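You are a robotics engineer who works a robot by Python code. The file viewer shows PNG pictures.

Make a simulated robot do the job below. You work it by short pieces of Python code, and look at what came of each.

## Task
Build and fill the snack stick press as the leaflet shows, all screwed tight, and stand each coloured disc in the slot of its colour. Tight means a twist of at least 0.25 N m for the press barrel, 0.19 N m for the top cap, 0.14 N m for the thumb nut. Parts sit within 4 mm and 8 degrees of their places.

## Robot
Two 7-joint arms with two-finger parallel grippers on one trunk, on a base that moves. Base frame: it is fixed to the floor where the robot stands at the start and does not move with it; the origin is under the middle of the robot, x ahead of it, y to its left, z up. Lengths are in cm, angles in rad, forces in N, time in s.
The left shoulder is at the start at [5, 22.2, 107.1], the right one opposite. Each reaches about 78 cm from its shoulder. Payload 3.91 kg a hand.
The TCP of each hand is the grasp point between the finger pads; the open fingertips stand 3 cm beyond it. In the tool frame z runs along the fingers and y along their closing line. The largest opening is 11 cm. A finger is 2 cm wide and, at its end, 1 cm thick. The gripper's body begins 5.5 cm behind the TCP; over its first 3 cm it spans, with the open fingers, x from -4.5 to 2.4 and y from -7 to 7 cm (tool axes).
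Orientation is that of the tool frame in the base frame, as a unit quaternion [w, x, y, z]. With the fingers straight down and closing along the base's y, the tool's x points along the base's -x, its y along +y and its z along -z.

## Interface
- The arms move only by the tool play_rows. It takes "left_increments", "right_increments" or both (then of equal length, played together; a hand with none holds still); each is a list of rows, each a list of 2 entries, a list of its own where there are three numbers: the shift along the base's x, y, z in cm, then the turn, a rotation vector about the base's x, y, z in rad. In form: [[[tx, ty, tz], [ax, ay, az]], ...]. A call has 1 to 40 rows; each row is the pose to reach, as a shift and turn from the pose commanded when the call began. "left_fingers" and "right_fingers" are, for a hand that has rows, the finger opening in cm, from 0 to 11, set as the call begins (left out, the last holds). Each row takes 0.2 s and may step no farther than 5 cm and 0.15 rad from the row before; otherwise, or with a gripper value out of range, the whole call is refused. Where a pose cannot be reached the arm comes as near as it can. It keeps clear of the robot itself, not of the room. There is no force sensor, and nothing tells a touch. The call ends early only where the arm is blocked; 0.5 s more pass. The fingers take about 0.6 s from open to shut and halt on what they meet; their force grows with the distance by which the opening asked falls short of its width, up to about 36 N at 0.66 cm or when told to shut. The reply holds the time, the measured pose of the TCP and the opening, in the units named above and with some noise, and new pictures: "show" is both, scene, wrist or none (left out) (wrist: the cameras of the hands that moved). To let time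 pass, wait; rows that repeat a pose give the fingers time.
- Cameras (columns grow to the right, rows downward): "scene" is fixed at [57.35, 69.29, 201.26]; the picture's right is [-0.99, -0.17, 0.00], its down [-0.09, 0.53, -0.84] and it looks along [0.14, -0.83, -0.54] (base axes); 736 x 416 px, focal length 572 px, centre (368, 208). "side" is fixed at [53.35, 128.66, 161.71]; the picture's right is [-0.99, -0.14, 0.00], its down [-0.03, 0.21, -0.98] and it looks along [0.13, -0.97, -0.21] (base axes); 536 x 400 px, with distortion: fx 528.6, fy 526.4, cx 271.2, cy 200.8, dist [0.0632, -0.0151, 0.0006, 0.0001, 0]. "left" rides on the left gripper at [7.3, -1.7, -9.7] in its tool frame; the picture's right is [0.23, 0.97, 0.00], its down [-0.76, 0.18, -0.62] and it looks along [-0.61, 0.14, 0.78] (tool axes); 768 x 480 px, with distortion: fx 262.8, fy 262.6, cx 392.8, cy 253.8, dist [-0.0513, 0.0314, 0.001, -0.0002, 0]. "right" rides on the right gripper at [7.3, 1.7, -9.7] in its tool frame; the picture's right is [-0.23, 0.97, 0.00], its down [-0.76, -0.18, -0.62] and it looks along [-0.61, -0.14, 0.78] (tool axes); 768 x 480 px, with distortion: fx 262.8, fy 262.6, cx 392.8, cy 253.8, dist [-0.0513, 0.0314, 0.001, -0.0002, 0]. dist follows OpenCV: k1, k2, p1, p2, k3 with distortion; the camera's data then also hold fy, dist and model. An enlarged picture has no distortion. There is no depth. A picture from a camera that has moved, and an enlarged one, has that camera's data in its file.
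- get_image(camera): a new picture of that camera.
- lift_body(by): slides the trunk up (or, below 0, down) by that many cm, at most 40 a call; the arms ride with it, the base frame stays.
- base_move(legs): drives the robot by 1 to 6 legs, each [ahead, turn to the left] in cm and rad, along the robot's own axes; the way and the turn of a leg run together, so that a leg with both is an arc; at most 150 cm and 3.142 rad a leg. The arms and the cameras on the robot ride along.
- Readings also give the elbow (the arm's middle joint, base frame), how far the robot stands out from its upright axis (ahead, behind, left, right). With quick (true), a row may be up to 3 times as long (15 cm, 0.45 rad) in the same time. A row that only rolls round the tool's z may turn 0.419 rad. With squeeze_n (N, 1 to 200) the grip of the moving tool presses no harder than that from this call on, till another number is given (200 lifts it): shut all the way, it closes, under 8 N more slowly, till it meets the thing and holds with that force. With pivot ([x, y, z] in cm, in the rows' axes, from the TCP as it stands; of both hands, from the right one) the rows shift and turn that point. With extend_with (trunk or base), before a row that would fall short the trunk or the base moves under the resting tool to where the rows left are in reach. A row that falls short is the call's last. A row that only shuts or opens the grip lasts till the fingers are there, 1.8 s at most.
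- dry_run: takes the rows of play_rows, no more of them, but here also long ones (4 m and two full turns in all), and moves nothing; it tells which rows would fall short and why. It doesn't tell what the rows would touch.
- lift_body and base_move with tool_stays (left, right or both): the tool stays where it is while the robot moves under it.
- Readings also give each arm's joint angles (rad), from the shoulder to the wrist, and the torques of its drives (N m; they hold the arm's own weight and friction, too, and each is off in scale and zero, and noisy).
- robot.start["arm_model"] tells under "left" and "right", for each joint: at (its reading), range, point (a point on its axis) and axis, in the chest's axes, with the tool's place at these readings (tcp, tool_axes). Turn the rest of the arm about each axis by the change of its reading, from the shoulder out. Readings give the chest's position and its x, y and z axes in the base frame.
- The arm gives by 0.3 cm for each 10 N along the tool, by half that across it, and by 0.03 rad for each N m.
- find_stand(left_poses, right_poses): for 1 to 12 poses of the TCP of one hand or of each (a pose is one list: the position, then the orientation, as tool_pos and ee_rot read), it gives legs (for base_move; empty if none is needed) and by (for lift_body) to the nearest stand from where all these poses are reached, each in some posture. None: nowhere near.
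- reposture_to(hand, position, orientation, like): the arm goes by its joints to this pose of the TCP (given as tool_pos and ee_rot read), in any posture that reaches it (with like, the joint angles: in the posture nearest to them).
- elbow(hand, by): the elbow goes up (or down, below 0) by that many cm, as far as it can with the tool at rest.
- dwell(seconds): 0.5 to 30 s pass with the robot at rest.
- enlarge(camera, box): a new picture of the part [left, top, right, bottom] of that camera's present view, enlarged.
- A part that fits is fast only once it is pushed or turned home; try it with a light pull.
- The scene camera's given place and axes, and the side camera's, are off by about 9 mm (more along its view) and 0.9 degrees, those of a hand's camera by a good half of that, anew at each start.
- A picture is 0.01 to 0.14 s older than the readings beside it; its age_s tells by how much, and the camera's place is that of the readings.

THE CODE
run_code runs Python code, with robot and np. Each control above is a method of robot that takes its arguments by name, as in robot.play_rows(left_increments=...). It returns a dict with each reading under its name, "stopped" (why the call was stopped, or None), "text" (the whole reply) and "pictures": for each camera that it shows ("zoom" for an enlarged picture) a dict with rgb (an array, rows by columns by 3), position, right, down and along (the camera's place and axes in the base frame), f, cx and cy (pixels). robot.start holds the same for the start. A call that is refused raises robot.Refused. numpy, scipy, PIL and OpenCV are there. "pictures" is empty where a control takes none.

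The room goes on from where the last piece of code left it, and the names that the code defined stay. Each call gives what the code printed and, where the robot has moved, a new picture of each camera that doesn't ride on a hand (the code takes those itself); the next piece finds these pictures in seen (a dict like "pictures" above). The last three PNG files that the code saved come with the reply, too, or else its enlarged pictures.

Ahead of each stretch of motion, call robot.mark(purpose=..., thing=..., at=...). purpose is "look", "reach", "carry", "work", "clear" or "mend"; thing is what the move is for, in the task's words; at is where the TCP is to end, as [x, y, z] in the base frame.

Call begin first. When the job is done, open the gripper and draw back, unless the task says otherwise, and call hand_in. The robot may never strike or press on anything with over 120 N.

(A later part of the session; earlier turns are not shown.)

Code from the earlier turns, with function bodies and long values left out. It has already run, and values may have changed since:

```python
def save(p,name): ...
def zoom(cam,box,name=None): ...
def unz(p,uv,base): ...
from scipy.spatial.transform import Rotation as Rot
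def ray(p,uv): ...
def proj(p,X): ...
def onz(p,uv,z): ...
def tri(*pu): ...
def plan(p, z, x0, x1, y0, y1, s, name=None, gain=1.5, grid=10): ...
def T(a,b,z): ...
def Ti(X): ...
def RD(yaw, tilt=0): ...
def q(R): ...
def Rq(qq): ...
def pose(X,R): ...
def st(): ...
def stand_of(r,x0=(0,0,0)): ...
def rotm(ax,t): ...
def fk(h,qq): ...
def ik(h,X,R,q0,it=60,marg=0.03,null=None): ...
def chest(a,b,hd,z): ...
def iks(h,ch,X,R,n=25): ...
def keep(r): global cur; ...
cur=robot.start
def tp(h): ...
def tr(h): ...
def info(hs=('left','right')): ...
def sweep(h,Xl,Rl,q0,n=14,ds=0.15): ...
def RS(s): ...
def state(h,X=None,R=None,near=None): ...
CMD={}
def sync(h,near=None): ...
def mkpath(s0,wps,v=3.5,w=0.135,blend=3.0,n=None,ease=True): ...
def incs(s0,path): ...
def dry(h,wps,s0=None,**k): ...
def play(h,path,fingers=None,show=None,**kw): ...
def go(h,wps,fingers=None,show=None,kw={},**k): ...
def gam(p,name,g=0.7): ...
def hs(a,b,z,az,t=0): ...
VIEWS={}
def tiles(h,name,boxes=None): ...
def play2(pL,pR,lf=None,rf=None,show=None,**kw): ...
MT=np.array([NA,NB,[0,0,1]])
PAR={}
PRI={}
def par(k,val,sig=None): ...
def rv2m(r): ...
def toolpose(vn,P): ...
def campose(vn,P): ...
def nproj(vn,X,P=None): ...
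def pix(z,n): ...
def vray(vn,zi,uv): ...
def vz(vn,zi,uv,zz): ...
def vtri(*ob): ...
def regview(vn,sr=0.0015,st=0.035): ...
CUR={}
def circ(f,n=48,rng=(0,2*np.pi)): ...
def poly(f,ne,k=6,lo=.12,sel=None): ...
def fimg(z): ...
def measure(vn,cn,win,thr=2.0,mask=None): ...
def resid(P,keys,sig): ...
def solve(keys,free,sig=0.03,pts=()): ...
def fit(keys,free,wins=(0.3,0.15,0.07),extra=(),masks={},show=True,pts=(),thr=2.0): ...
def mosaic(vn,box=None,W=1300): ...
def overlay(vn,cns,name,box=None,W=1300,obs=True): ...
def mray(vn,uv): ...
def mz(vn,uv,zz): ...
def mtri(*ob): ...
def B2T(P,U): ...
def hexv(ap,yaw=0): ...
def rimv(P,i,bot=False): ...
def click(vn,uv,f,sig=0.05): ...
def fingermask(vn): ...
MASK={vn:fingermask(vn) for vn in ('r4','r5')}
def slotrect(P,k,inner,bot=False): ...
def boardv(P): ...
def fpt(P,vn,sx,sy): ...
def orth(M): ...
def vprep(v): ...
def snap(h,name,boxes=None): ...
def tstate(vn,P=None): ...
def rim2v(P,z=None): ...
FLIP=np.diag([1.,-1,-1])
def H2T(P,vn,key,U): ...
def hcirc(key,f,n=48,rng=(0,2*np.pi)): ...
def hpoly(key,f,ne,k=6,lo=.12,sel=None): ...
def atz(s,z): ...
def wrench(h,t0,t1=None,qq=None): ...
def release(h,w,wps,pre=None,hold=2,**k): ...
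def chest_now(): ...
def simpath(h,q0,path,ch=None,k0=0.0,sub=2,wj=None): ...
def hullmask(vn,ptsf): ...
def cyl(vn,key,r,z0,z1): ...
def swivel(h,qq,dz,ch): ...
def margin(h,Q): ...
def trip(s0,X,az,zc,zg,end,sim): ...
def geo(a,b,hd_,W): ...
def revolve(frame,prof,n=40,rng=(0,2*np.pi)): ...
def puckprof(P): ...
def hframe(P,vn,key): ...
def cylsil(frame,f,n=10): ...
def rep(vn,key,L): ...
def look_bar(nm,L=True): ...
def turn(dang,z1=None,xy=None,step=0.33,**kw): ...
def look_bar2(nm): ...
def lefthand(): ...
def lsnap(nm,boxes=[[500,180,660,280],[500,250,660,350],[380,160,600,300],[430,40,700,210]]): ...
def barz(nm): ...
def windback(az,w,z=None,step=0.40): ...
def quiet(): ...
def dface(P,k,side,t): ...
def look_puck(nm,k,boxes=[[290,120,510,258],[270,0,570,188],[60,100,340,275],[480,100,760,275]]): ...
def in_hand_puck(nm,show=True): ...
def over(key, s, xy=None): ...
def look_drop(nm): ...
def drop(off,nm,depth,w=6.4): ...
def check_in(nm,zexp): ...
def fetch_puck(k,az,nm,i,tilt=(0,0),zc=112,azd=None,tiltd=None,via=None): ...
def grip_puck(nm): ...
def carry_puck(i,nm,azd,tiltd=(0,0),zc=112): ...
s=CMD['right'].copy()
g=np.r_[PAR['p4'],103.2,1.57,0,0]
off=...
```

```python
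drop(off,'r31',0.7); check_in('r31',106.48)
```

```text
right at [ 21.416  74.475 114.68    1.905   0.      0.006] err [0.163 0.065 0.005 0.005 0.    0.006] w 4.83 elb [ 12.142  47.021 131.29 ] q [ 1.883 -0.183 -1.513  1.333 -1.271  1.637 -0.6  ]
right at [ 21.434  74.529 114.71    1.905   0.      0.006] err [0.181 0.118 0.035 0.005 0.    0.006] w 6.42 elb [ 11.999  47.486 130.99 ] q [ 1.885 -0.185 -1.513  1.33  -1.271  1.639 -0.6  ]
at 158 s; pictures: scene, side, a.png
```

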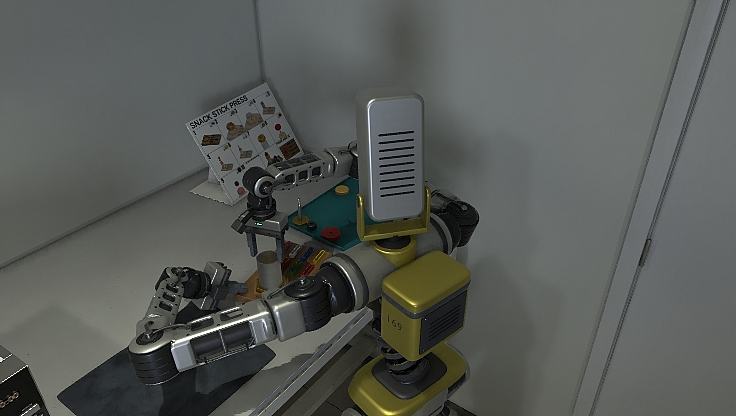

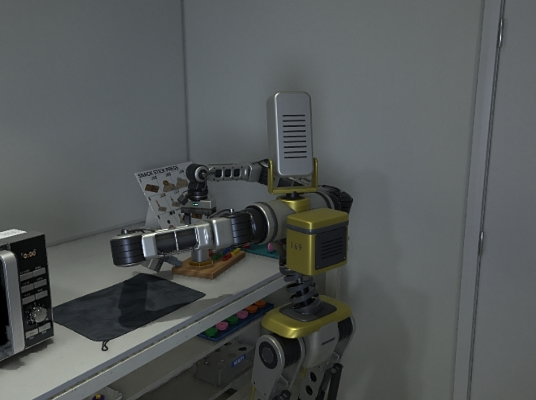

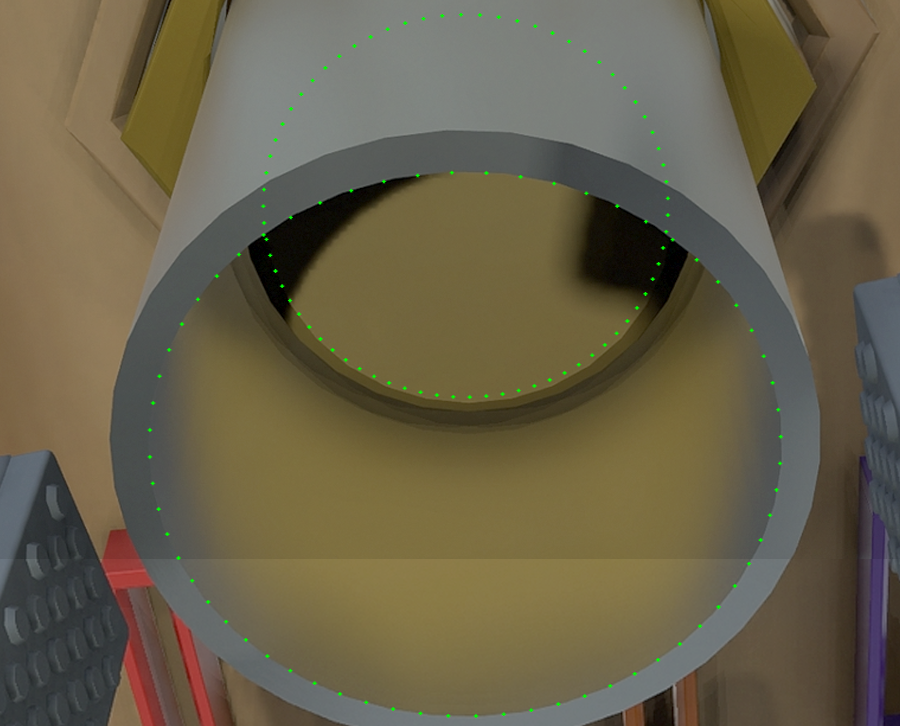

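```python
def lean(az,t): return (-t*np.cos(az),-t*np.sin(az))
fetch_puck('p3',2.7,'r32',4,tilt=lean(2.7,0.26),zc=110,via=[[28,48,115,2.35,0.13,-0.04]]); grip_puck('r32'); overlay('r32',['hp','hpt'],'a.png',[300,160,490,280],700)
if abs(cur['right_gripper_width']-4.8)<0.15: off=carry_puck(4,'r33',3.4,tiltd=lean(3.4,0.26),zc=112.5)
```

```text
every row is in reach min elbow b 24.79824284569073 [1.06  0.219 0.938 0.839 1.204 0.329 0.358]
right at [ 38.485  23.266 103.23    2.702   0.23   -0.113] err [ 0.161  0.172  0.146  0.002 -0.005 -0.002] w 6.42 elb [  5.389  25.854 122.24 ] q [ 1.578  0.59  -1.609  0.873 -1.672  1.326 -2.634]
right at [ 38.441  23.288 103.26    2.7     0.234  -0.116] err [ 0.116  0.194  0.176 -0.    -0.001 -0.005] w 4.74 elb [  5.457  25.563 122.25 ] q [ 1.578  0.597 -1.609  0.883 -1.674  1.323 -2.627]
median resid 0.0031 n 62
  hp [-0.2462 -0.0094  2.4116 -0.0009 -0.2608 -0.    ] +- [0.046 0.02  0.082 0.011 0.011 0.001]
every row is in reach min elbow b 24.14854297788671 [1.057 0.311 0.958 0.672 1.189 0.411 0.354]
right at [ 20.62   74.121 116.16    3.4     0.249   0.068] err [ 0.122  0.021  0.11  -0.    -0.003  0.002] w 4.74 elb [ 11.715  44.481 132.38 ] q [ 1.918 -0.091 -1.471  1.595 -1.464  1.536 -1.922]
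median resid 0.0031 n 57
  v_r33 [-0.0001 -0.     -0.     -0.0217 -0.0682 -0.0173] +- [0.002 0.002 0.002 0.048 0.014 0.075]
hp [-0.253 -0.01   2.42  -0.001 -0.262 -0.   ] off [0.039 0.02  0.809] axis [ 0.005 -0.002  1.   ] tool [ 20.61   74.152 116.117   3.399   0.249   0.068]
at 170 s; pictures: scene, side, a.png, b.png
```

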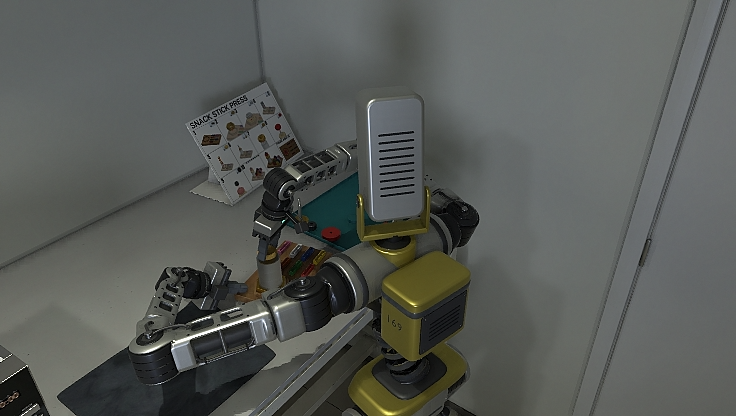

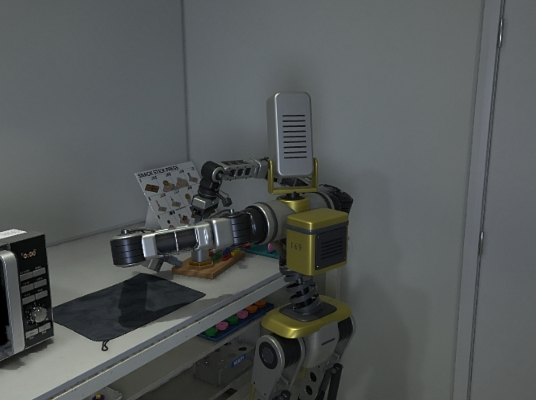

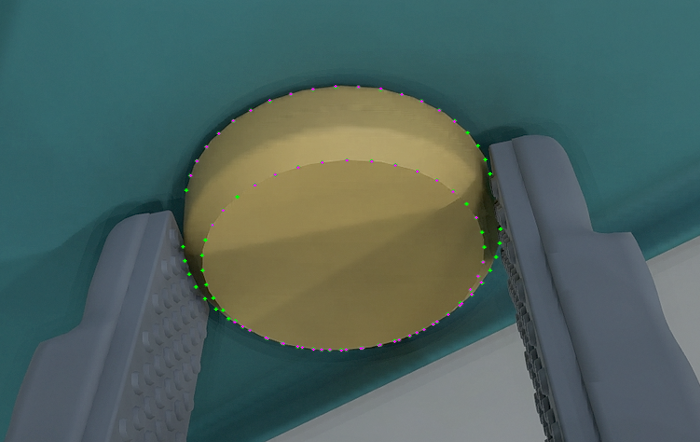

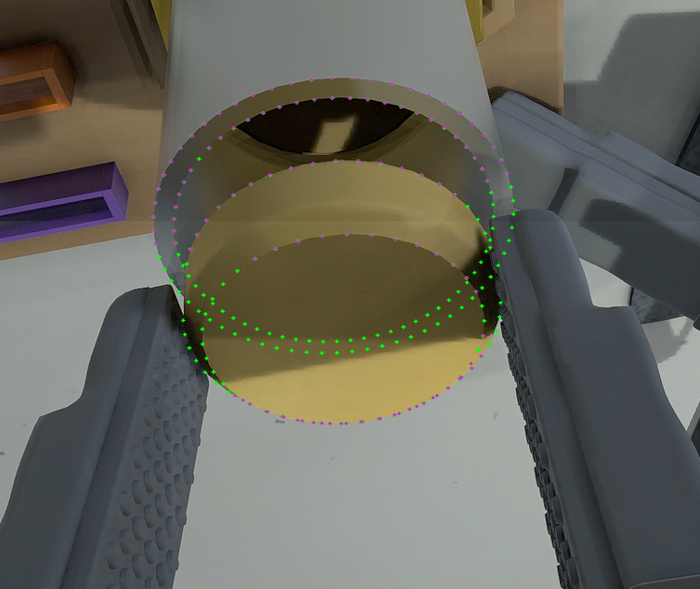

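```python
drop(off,'r34',0.48); check_in('r34',107.94)
overlay('r6',['plun','ptip','psh'],'b.png',[90,120,280,290],1000,obs=False);
```

```text
right at [ 20.607  74.237 114.82    3.4     0.249   0.066] err [ 0.148  0.157  0.059 -0.    -0.002 -0.   ] w 4.74 elb [ 11.532  44.4   131.82 ] q [ 1.899 -0.089 -1.494  1.616 -1.485  1.515 -1.906]
right at [ 20.531  74.054 114.82    3.4     0.251   0.067] err [ 0.072 -0.026  0.059 -0.    -0.     0.001] w 6.43 elb [ 11.733  44.423 131.47 ] q [ 1.897 -0.087 -1.494  1.62  -1.487  1.515 -1.904]
at 172 s; pictures: scene, side, a.png, b.png
```

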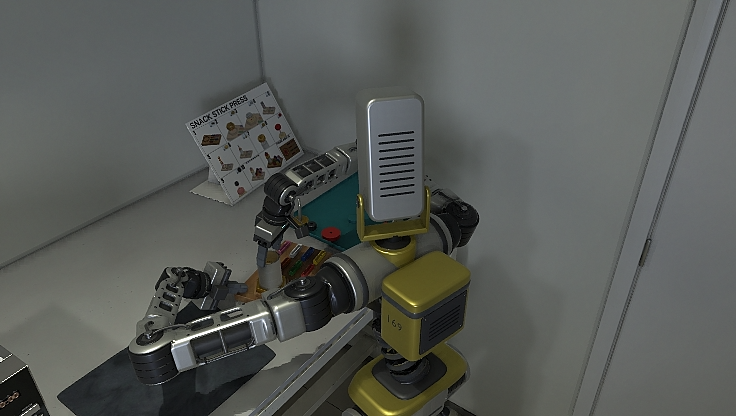

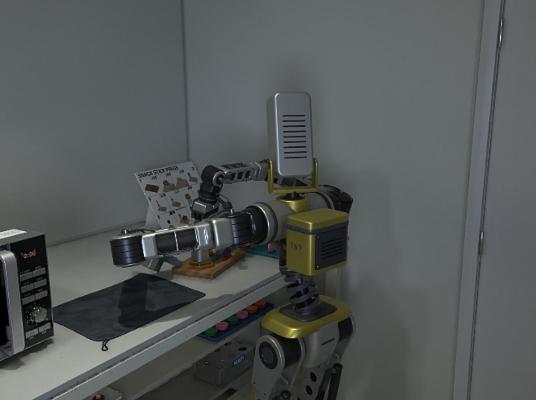

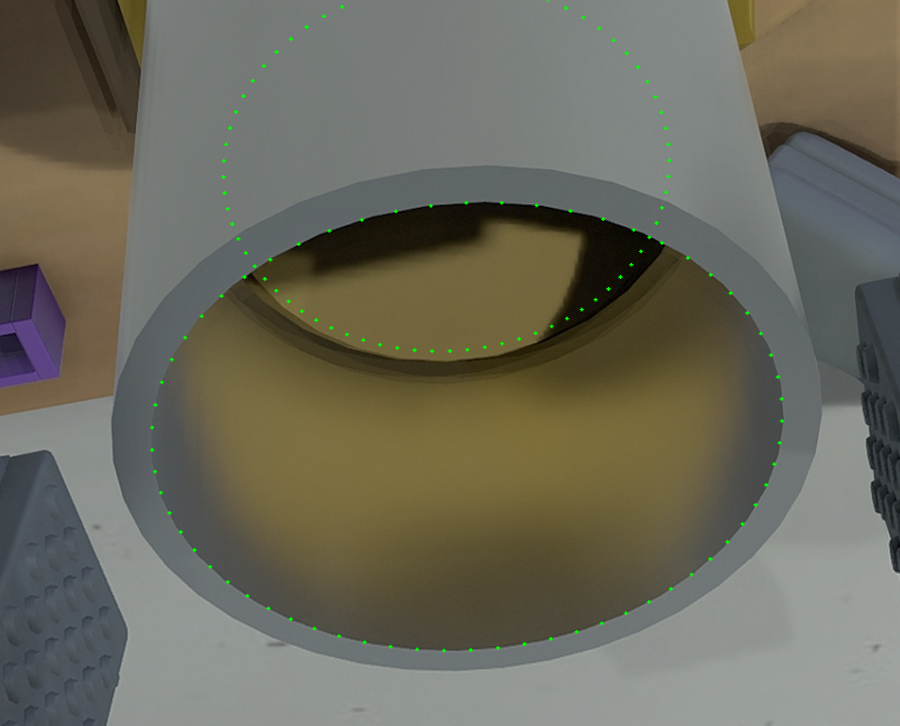

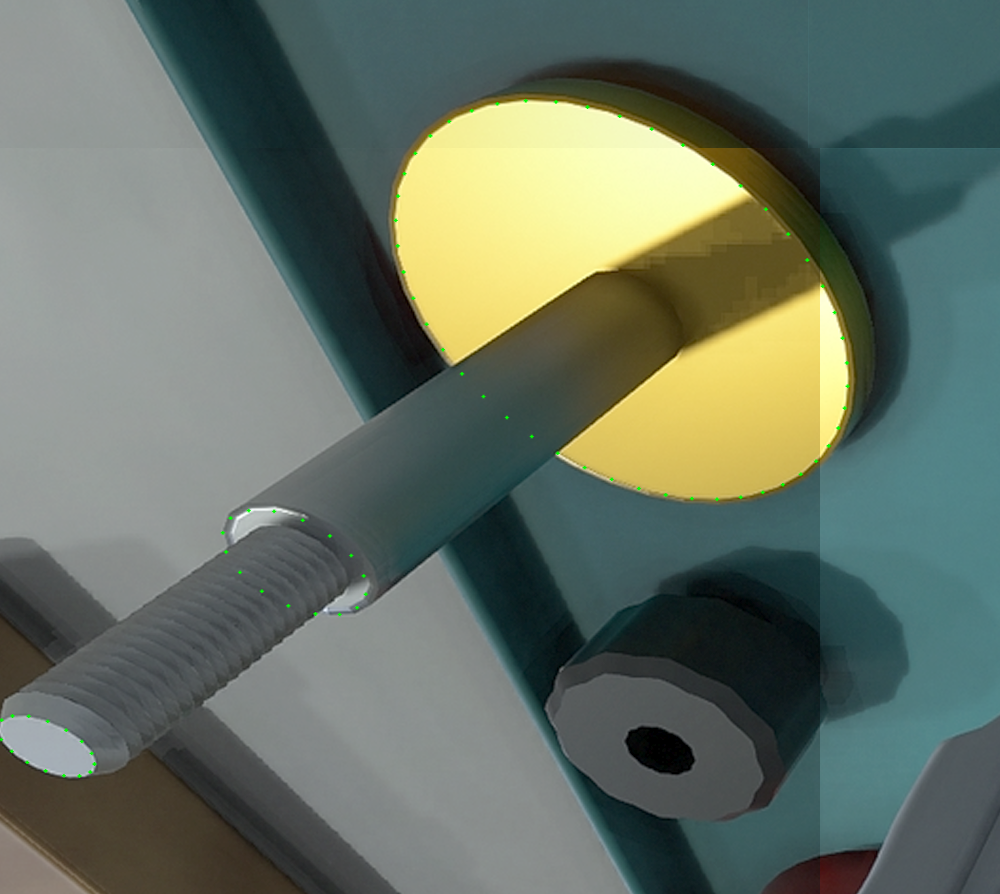

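```python
robot.mark(purpose='reach',thing='plunger',at=[float(x) for x in T(*PAR['plun'][:2],106.4)])
s=CMD['right'].copy(); g=np.r_[PAR['plun'][:2]-0.08,106.4,2.7,0,0]
path=mkpath(s,[atz(s,117),atz(g,114.5),atz(g,110)],blend=4); print(robot.dry_run(right_increments=incs(s,path))['text'])
play('right',path,fingers=4.0)
v=snap('right','r35',[[300,120,490,240],[300,190,490,310],[150,60,650,330]])
fit([('r35','plun'),('r35','ptip')],['v_r35'],wins=(0.25,0.1,0.05),masks=MASK); print(tstate('r35'),PAR['plun'])
overlay('r35',['plun','ptip','psh','thumbh'],'a.png',[280,110,520,290],1000);
```

```text
every row is in reach
right at [ 38.324  44.593 110.09    2.698  -0.004  -0.   ] err [ 0.12   0.067  0.09  -0.002 -0.004 -0.   ] w 4.04 elb [ 11.087  35.956 126.16 ] q [ 1.714  0.204 -1.606  0.82  -1.463  1.667 -2.311]
median resid 0.009 n 51
  v_r35 [-0.0005 -0.0003  0.      0.0347 -0.0565  0.025 ] +- [0.002 0.002 0.002 0.023 0.021 0.039]
[ 38.251  44.685 110.023   2.697  -0.004   0.001] [ 38.284  44.606 100.268   2.469]
at 175 s; pictures: scene, side, a.png
```

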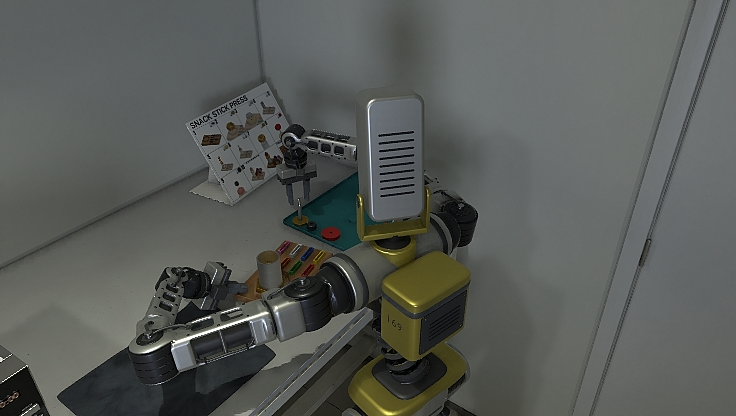

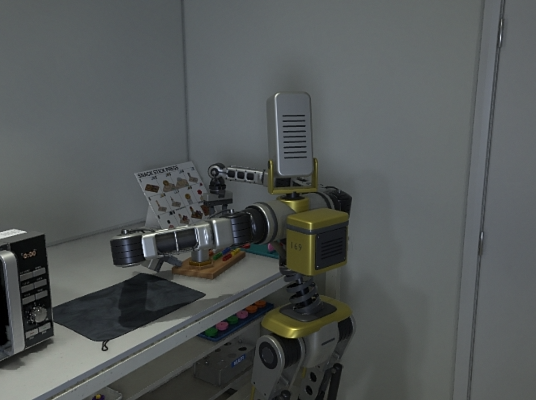

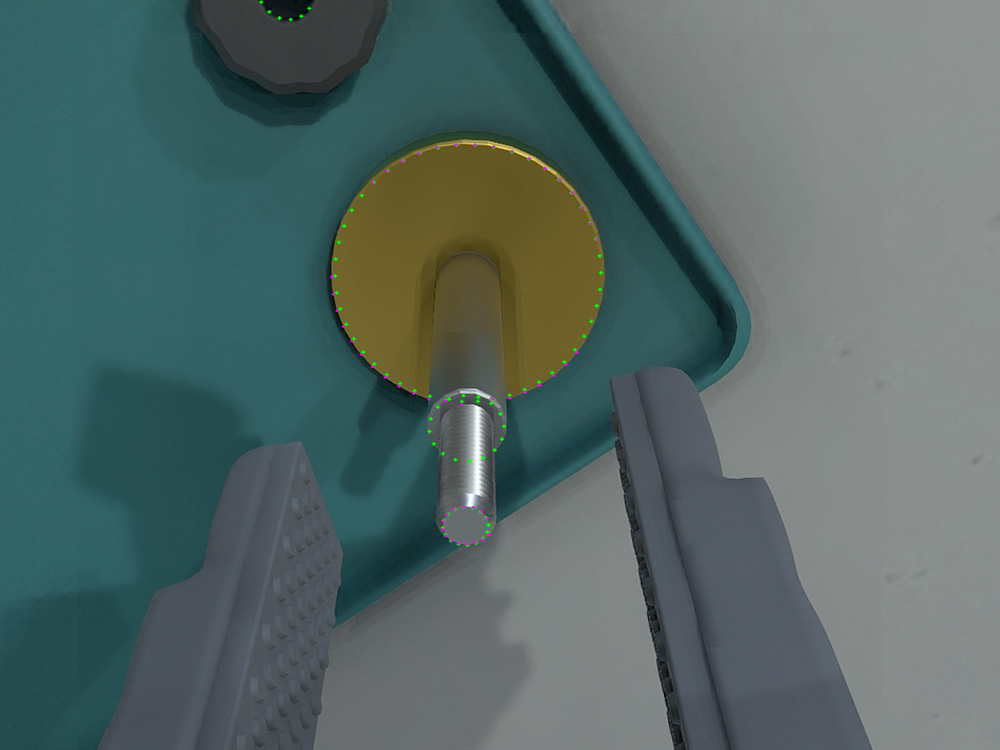

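```python
g=CMD['right'].copy(); g[0]+=0.02; g[1]-=0.07; g[4]+=0.002; g[2]=106.4
play('right',[atz(g,108.8),atz(g,107.1),g],fingers=2.6)
play('right',[g],fingers=0,squeeze_n=25)
par('pl',[2.53,0.8,0.06,0.6,0.4],[.05,.05,.02,.05,.05]); LP=PAR['ptip'][0]-PAR['plun'][2]
def plprof(P): r,h,c=P['pl'][:3]; return [(r-c,-h),(r,-h+c),(r,-c),(r-c,0)]
par('hpl',[0,0,6.15,0,0,0],[1,.3,.5,.03,.03,.001])
CUR['hpl']=revolve(lambda P,vn:hframe(P,vn,'hpl'),plprof,64); CUR['hpltip']=hcirc('hpl',lambda P:(LP,P['ptip'][1]),16)
CUR['plsil']=revolve(lambda P,vn:(P['plun'][:3],np.eye(3)),plprof,48)
fit([(vn,'plsil') for vn in('r5','r6','r35')],['pl'],wins=(0.1,0.05),masks=MASK)
v=snap('right','r36',[[310,140,480,246],[310,215,480,321]])
fit([('r36','hpl'),('r36','hpltip')],['hpl'],wins=(0.2,0.1,0.05),masks={('r36','hpl'):MASK['r36']})
overlay('r36',['hpl','hpltip'],'a.png',[310,140,480,321],800);
```

```text
right at [ 38.288  44.575 106.46    2.698  -0.002  -0.   ] err [ 0.065  0.119  0.06  -0.002 -0.004 -0.   ] w 2.85 elb [ 11.526  35.013 124.24 ] q [ 1.655  0.222 -1.621  0.855 -1.487  1.602 -2.297]
right at [ 38.404  44.611 106.49    2.699   0.004  -0.002] err [ 0.181  0.155  0.09  -0.001  0.002 -0.002] w 1.08 elb [ 11.455  34.843 124.3  ] q [ 1.656  0.225 -1.621  0.864 -1.489  1.599 -2.293]
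median resid 0.0126 n 131
  pl [2.5189 0.7646 0.066  0.6    0.4   ] +- [0.01  0.027 0.017 0.05  0.05 ]
median resid 0.0069 n 47
  hpl [-0.1916 -0.0465  6.3085  0.0026  0.0218  0.    ] +- [0.046 0.019 0.132 0.004 0.011 0.001]
at 177 s; pictures: scene, side, a.png
```

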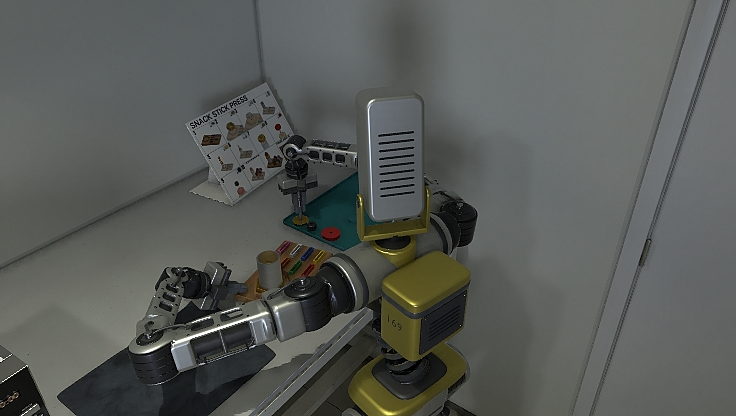

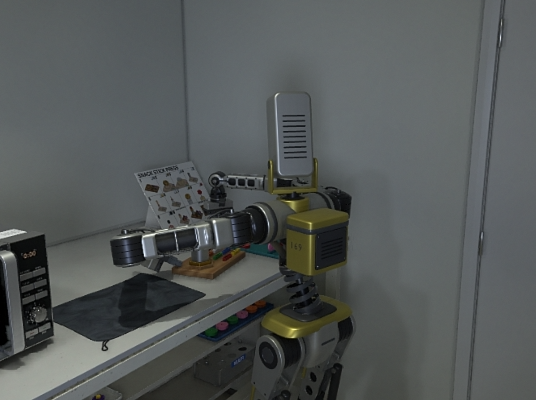

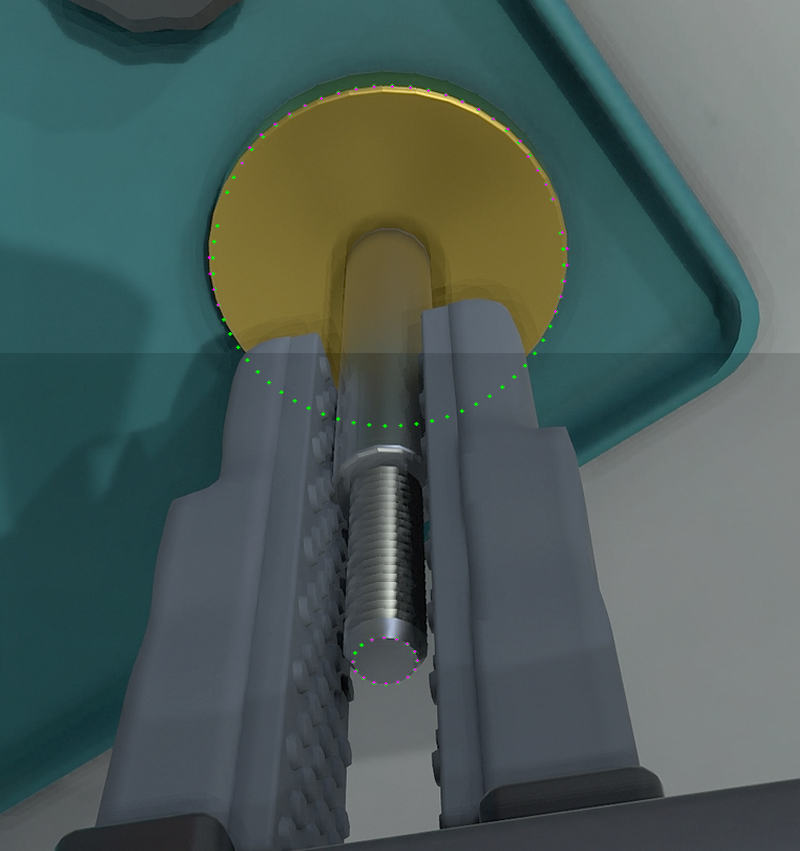

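```python
CUR['hpltop']=hcirc('hpl',lambda P:(-P['pl'][2],P['pl'][0]),64)
par('hpl',[0.0,-0.02,6.2,0,0,0],[1,.3,.2,.03,.03,.001])
fit([('r36','hpltop'),('r36','hpltip'),('r36','hpl')],['hpl'],wins=(0.1,0.05),masks={('r36','hpl'):MASK['r36'],('r36','hpltop'):MASK['r36']})
overlay('r36',['hpl','hpltop','hpltip'],'c.png',[310,140,480,321],700)
s=CMD['right'].copy(); e=over('hpl',[0,0,119.25,3.0,0,0])-[.09,.08,0,0,0,0]
robot.mark(purpose='carry',thing='plunger',at=[float(x) for x in T(21.4,74.35,115.1)])
path=mkpath(s,[atz(s,113)+[-1,0.5,0,0,0,0],e+[4,-7,1.4,-0.05,0,0],e+[0,0,0.8,0,0,0],e],blend=3.5); print(robot.dry_run(right_increments=incs(s,path))['text'])
play('right',path)
snap('right','r37',[[310,130,480,236],[310,215,480,321],[200,20,600,270]]); PRI['v_r37']=(np.zeros(6),np.array([.002]*3+[.15]*3))
lsnap('l18',[[520,210,680,310],[520,260,680,360],[600,240,768,345]]); VIEWS['l18']['link']='r37'
overlay('r37',['hpl','hpltop','hpltip','B0','B0in'],'a.png',[310,130,480,321],800); overlay('l18',['hpl','B0','B0sil'],'b.png',[520,210,720,360],1200);
```

```text
median resid 0.0046 n 90
  hpl [0.0602 0.0078 6.1058 0.0011 0.0151 0.    ] +- [0.02  0.01  0.063 0.003 0.007 0.001]
every row is in reach
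right at [ 21.492  74.233 119.43    3.001  -0.      0.002] err [ 0.124 -0.02   0.18   0.001 -0.     0.002] w 1.08 elb [ 11.327  47.821 132.93 ] q [ 1.93  -0.197 -1.424  1.258 -1.251  1.742 -1.723]
at 180 s; pictures: scene, side, c.png, a.png, b.png
```

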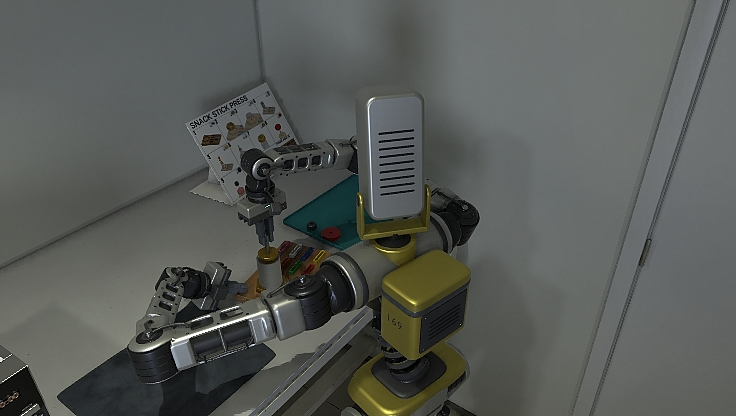

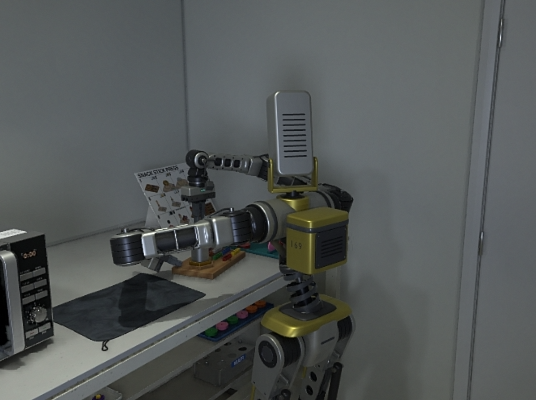

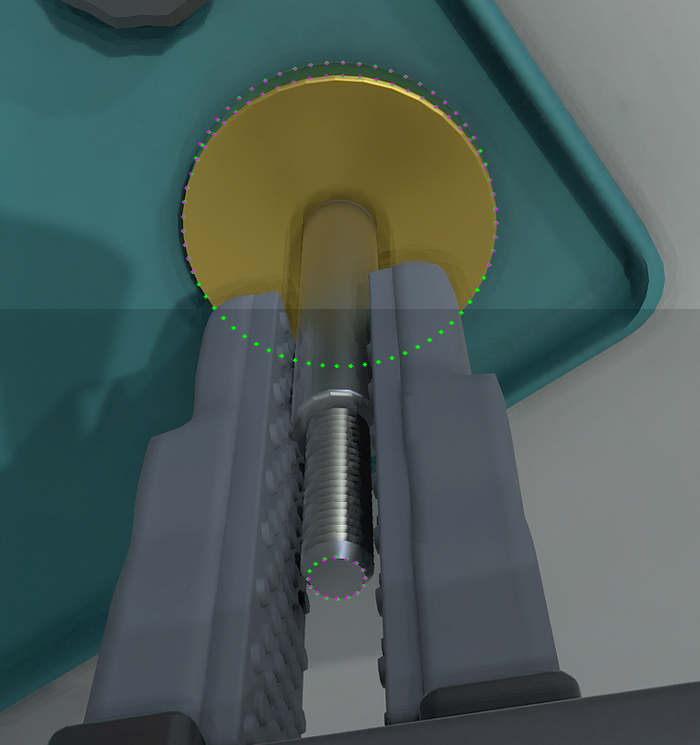

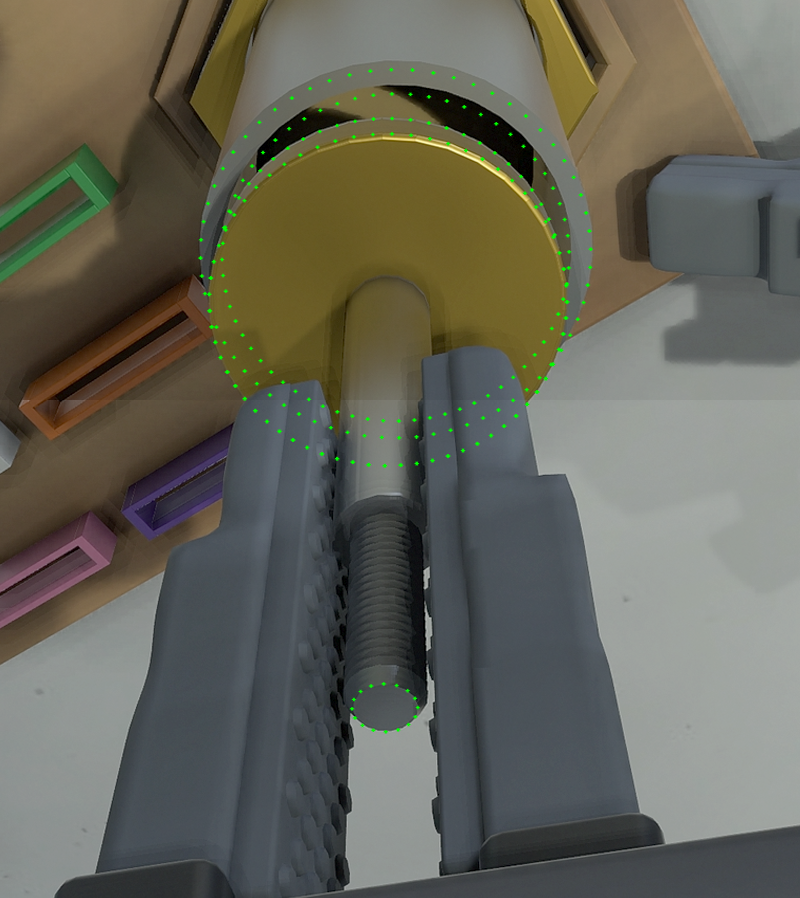

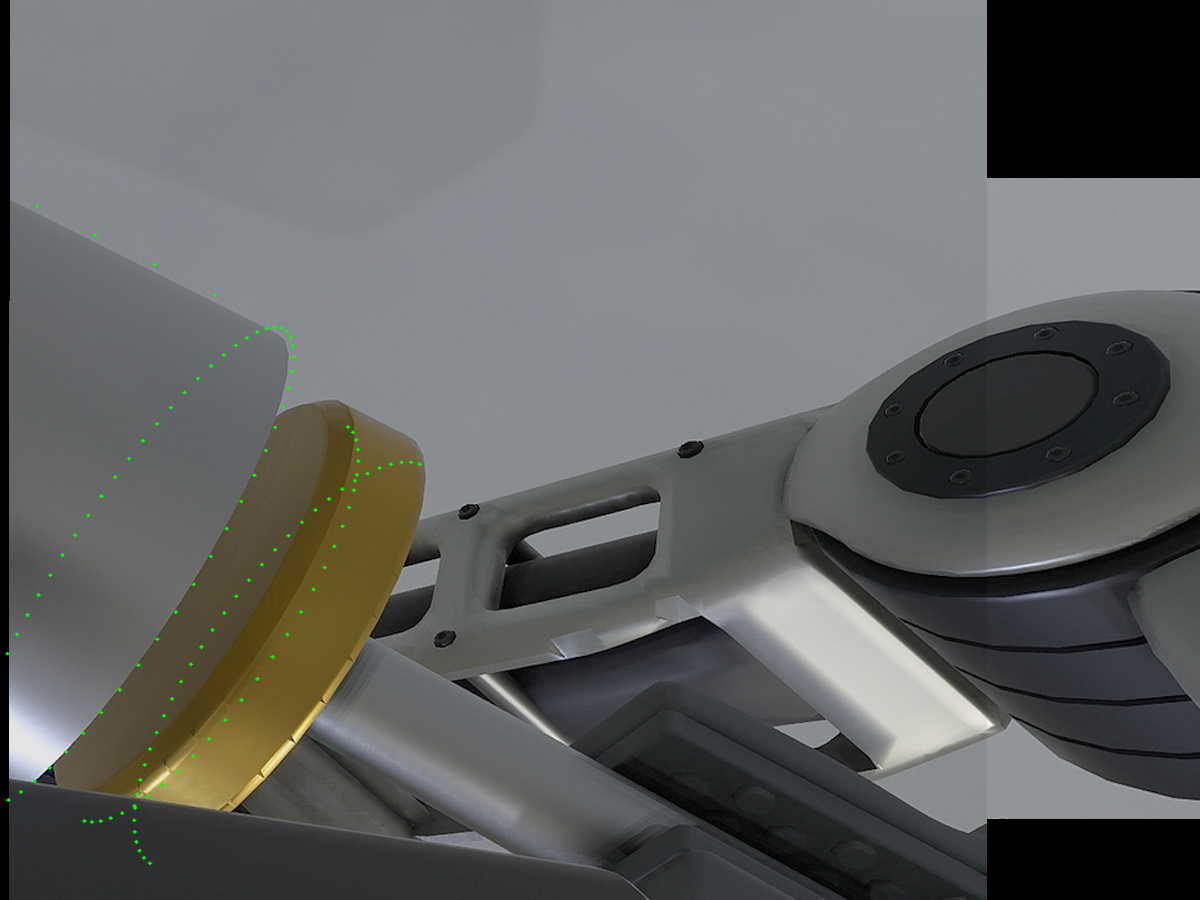

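```python
mk={'r37':hullmask('r37',cyl('r37','hpl',2.56,0,-0.6))}
fit([('r37','B0'),('r37','B0in')],['v_r37'],wins=(0.25,0.12,0.05),masks=mk)
fit([('r37','hpltop'),('r37','hpltip')],['hpl'],wins=(0.08,0.05),masks={('r37','hpltop'):MASK['r37']})
print(rep('r37','hpl',0.8)[0]-PAR['B0'])
def lalign(nm):
    PAR['B0z'][0]=PAR['B0'][2]; PRI['v_'+nm]=(PAR['v_l9'].copy(),np.array([.001]*3+[.06]*3))
    fit([(nm,'B0near'),(nm,'B0sil')],['v_'+nm],wins=(0.2,0.1,0.05),masks=MASK,thr=3)
lalign('l18')
def hnear(key,f,n=24,half=1.2):
    def g(P,t,vn):
        o,R=hframe(P,vn,key); cam=R.T@(campose(vn,P)[0]-o); z,r=f(P); th=np.arctan2(cam[1],cam[0])+(2*t-1)*half
        return o+np.stack([r*np.cos(th),r*np.sin(th),z+0*t],1)@R.T
    return (g,(np.arange(n)+.5)/n)
CUR['hplnear']=hnear('hpl',lambda P:(-P['pl'][2],P['pl'][0]),24,1.35); CUR['hplside']=cylsil(lambda P,vn:hframe(P,vn,'hpl'),lambda P:(P['pl'][0],-0.5,-0.1),5); CUR['hplrod']=cylsil(lambda P,vn:hframe(P,vn,'hpl'),lambda P:(P['pl'][3],1.0,2.9),8)
overlay('l18',['hplnear','hplside','hplrod','B0near','B0sil'],'b.png',[520,210,680,360],1000)
fit([('r37','hpltop'),('r37','hpltip'),('l18','hplnear'),('l18','hplside')],['hpl'],wins=(0.12,0.06),masks={('r37','hpltop'):MASK['r37'],'l18':MASK['l18']})
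off=rep('r37','hpl',0.8)[0]-PAR['B0']; print(off,tstate('r37'))
```

```text
median resid 0.0026 n 69
  v_r37 [-0.0001 -0.0002 -0.      0.1156 -0.0518 -0.0383] +- [0.002 0.002 0.002 0.025 0.018 0.071]
median resid 0.0053 n 54
  hpl [0.0549 0.0013 6.1518 0.0013 0.0096 0.    ] +- [0.027 0.015 0.089 0.004 0.009 0.001]
hpl top [ 21.375  74.221 113.21 ] bottom [ 21.382  74.22  112.41 ] axis [-0.009  0.     1.   ]
[-0.018 -0.13   0.84 ]
median resid 0.0011 n 12
  v_l18 [ 0.0012  0.0005 -0.0001 -0.0524  0.0097  0.0475] +- [0.001 0.001 0.001 0.059 0.059 0.02 ]
median resid 0.0074 n 69
  hpl [0.0566 0.002  6.1606 0.0011 0.0081 0.    ] +- [0.016 0.013 0.03  0.003 0.004 0.001]
hpl top [ 21.374  74.222 113.202] bottom [ 21.38   74.222 112.402] axis [-0.008 -0.     1.   ]
[-0.02  -0.128  0.832] [ 21.431  74.196 119.362   2.999  -0.      0.003]
at 180 s; pictures: b.png
```

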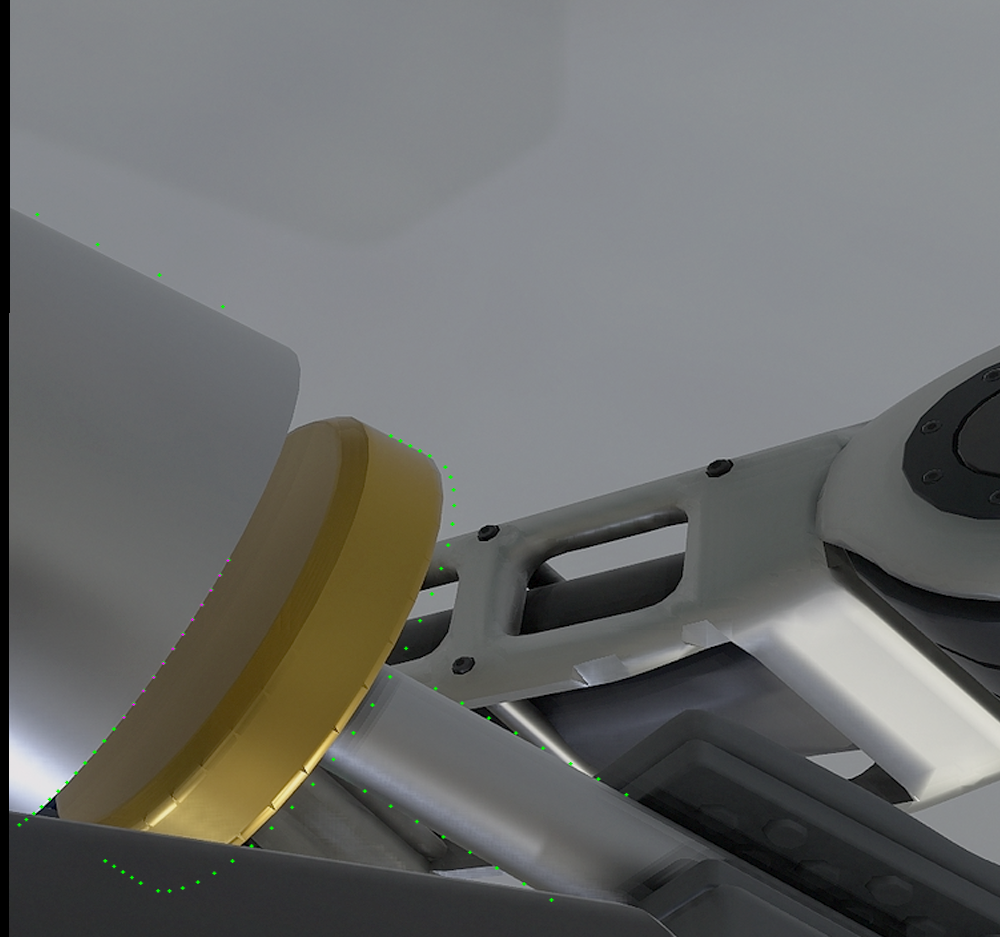

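```python
s=CMD['right'].copy(); s[0]+=0.02; s[1]+=0.12; z0=s[2]; t0R=cur['right_joint torques']
play('right',[atz(s,z0-d) for d in (0.35,0.75,1.15,1.8,2.7,3.5,4.0,4.3,4.45)]); print(wrench('right',t0R))
snap('right','r38',[[310,150,480,256],[310,215,480,321]]); PRI['v_r38']=(np.zeros(6),np.array([.002]*3+[.15]*3))
fit([('r38','B0'),('r38','B0in')],['v_r38'],wins=(0.25,0.12,0.05),masks=MASK); fit([('r38','hpltip')],['hpl'],wins=(0.2,0.05),show=False,pts=[lambda P,h=PAR['hpl'].copy():(P['hpl']-h)/np.array([.02,.02,.5,.005,.005,.005])])
print(rep('r38','hpl',0.8)[0],PAR['hpl'])
overlay('r38',['hpltop','hpltip','B0','B0in'],'a.png',[310,150,480,321],800,obs=False);
```

```text
right at [ 21.372  74.408 115.11    3.001   0.001   0.004] err [-0.017  0.034  0.31   0.001  0.001  0.004] w 1.08 elb [ 11.905  47.115 130.82 ] q [ 1.857 -0.185 -1.482  1.33  -1.306  1.665 -1.689]
[ 0.751  2.999 -5.752 -0.489  0.178 -0.022]
median resid 0.0024 n 71
  v_r38 [-0.0001 -0.      0.      0.0024 -0.0882  0.0195] +- [0.002 0.002 0.002 0.02  0.014 0.055]
hpl top [ 21.395  74.428 108.944] bottom [ 21.401  74.43  108.144] axis [-0.008 -0.002  1.   ]
[ 21.401  74.43  108.144] [0.056 0.002 6.17  0.001 0.008 0.   ]
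at 182 s; pictures: scene, side, a.png
```

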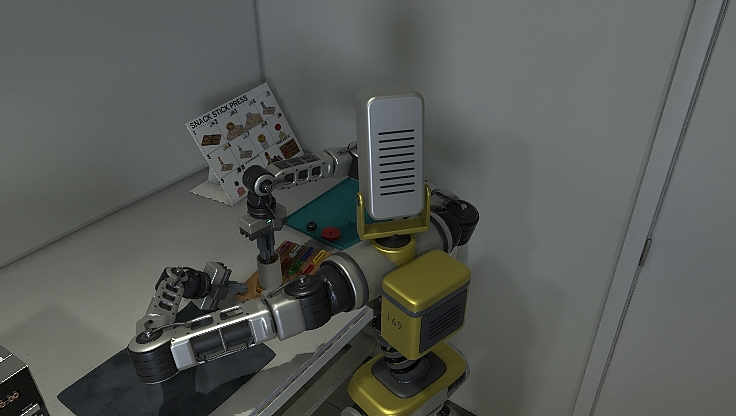

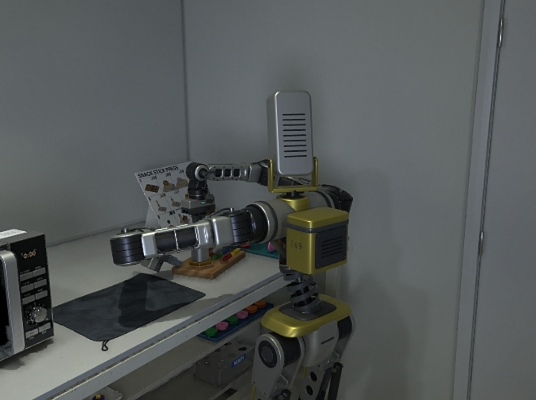

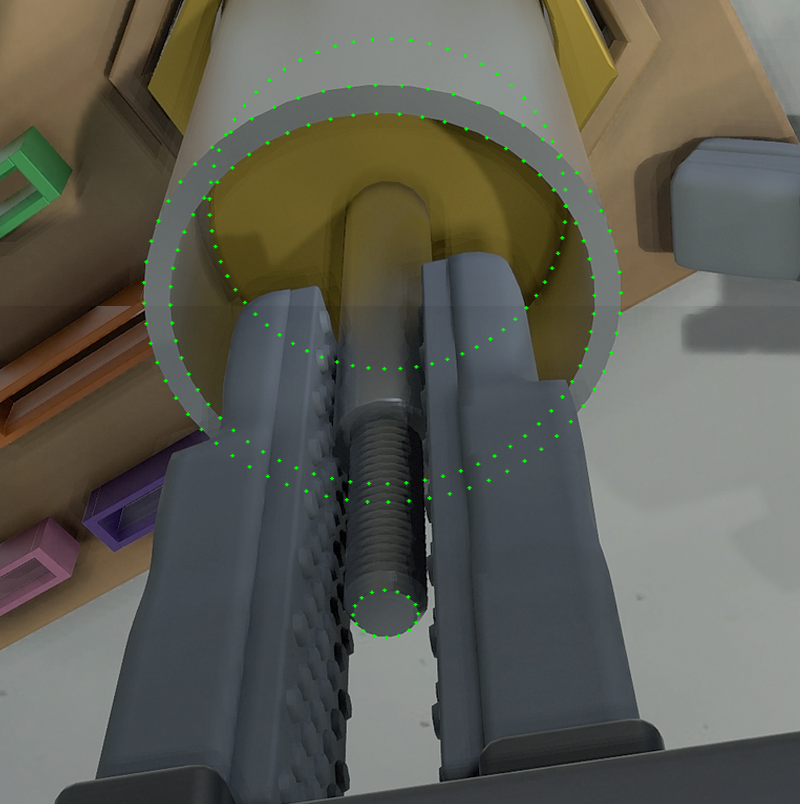

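```python
robot.mark(purpose='clear',thing='plunger',at=[float(x) for x in T(21.4,74.35,121.5)])
s=CMD['right'].copy(); s[2]=115.1
play('right',[s],fingers=8.6)
snap('right','r39',[[310,150,480,256],[310,215,480,321]]); PRI['v_r39']=(np.zeros(6),np.array([.002]*3+[.15]*3))
par('PL',[21.4,74.42,108.94,0,0],[.2,.2,.03,.02,.02])
def plframe(P,vn=None): p=P['PL']; return p[:3],rv2m(np.r_[p[3:5],0])
def fcirc(frame,f,n=48,rng=(0,2*np.pi)):
    def g(P,t,vn):
        o,R=frame(P,vn); z,r=f(P); th=rng[0]+t*(rng[1]-rng[0]); return o+np.stack([r*np.cos(th),r*np.sin(th),z+0*t],1)@R.T
    return (g,(np.arange(n)+.5)/n)
CUR['PLtip']=fcirc(plframe,lambda P:(LP,P['ptip'][1]),20); CUR['PLrod']=cylsil(plframe,lambda P:(P['pl'][3],0.5,5.2),10); CUR['PLtop']=fcirc(plframe,lambda P:(-0.06,P['pl'][0]),30,(-1.6,1.3)); CUR['PLthr']=cylsil(plframe,lambda P:(P['pl'][4],5.9,7.7),8)
CUR['PLfoot']=fcirc(plframe,lambda P:(0,P['pl'][3]),10,(2.0,4.1))
fit([('r39','B0'),('r39','B0in')],['v_r39'],wins=(0.25,0.12,0.05),masks=MASK)
fit([('r39',c) for c in ('PLtip','PLrod','PLtop','PLthr','PLfoot')],['PL'],wins=(0.15,0.08,0.04))
o,Rr=plframe(PAR); print('shoulder',o+Rr[:,2]*5.45,'tip',o+Rr[:,2]*LP)
overlay('r39',['PLtip','PLrod','PLtop','PLthr','PLfoot','B0','B0in'],'a.png',[320,160,470,310],900);
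```

```text
right at [ 21.322  74.394 115.14    2.999   0.      0.   ] err [-0.066  0.021  0.04  -0.001  0.     0.   ] w 8.61 elb [ 12.526  47.304 130.6  ] q [ 1.859 -0.187 -1.482  1.328 -1.302  1.669 -1.689]
median resid 0.0028 n 126
  v_r39 [ 0.0001 -0.0001  0.      0.0834 -0.0399 -0.0585] +- [0.002 0.002 0.002 0.016 0.012 0.027]
median resid 0.0084 n 89
  PL [ 21.4276  74.4337 108.9393  -0.0044  -0.0065] +- [0.023 0.015 0.028 0.003 0.003]
shoulder [ 21.392  74.458 114.389] tip [ 21.376  74.469 116.916]
at 183 s; pictures: scene, side, a.png
```

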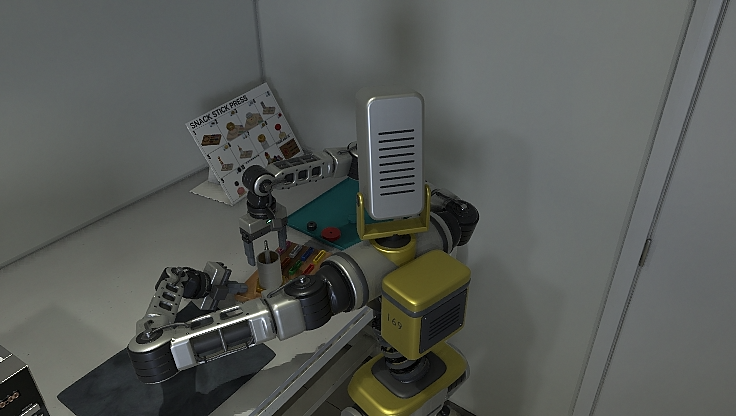

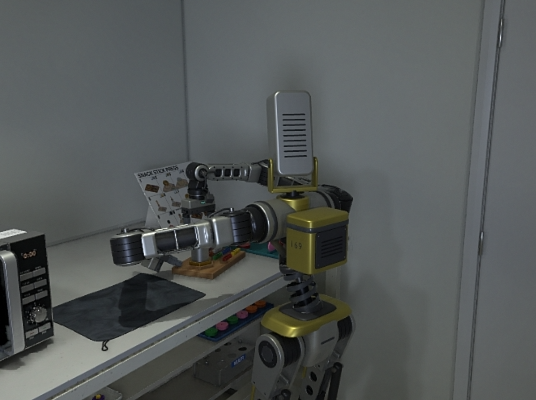

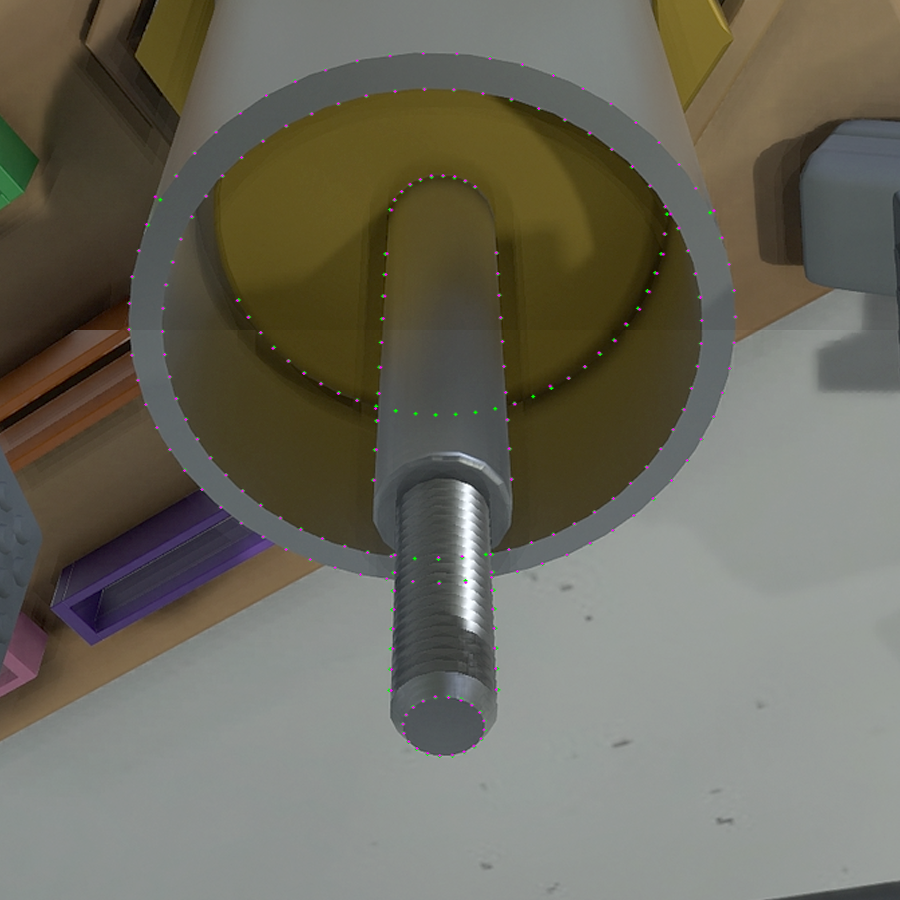

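```python
robot.mark(purpose='reach',thing='top cap',at=[float(x) for x in T(*PAR['cap'][:2],102.85)])
s=CMD['right'].copy(); g=np.r_[PAR['cap'][:2]-[0.08,0.12],102.85,2.45,0,0]
path=mkpath(s,[atz(s,122.5),[24,55,119,2.8,0,0],atz(g,111),atz(g,106)],blend=3); Q=simpath('right',cur['right_joint angles'],[s]+list(path)); print(robot.dry_run(right_increments=incs(s,path))['text'],margin('right',Q),Q[:,8].min()); print(path[:6,:3])
play('right',path)
v=snap('right','r40',[[290,120,510,258],[330,170,460,251]])
CUR['capbot']=circ(lambda P:np.r_[P['cap'][:2],P['floor'][0],P['cap'][3]],20,(1.4,3.3))
kc=[('r40',c) for c in ('cap','boss','bossh','capbot')]
fit(kc,['v_r40'],wins=(0.25,0.1,0.05),masks=MASK); print(tstate('r40'),PAR['cap'])
overlay('r40',['cap','boss','bossh','capbot'],'a.png',[290,120,510,258],1000);
```

```text
every row is in reach [1.    0.197 0.979 0.729 1.306 0.209 0.369] 22.178331478976833
[[ 21.388  74.374 116.969]
 [ 21.399  74.295 120.361]
 [ 21.735  71.804 122.018]
 [ 22.182  68.488 121.437]
 [ 22.629  65.173 120.838]
 [ 23.075  61.859 120.239]]
right at [ 30.509  16.036 106.09    2.454  -0.002   0.002] err [ 0.295 -0.015  0.09   0.004 -0.002  0.002] w 8.61 elb [  2.516  23.105 123.86 ] q [ 1.635  0.721 -1.592  0.773 -1.552  1.621 -2.634]
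median resid 0.006 n 120
  v_r40 [ 0.0004  0.0007  0.     -0.0889  0.0569 -0.0441] +- [0.002 0.002 0.002 0.014 0.015 0.026]
[ 30.231  16.172 106.079   2.452  -0.001   0.002] [ 30.294  16.172 101.095   3.492]
at 188 s; pictures: scene, side, a.png
```

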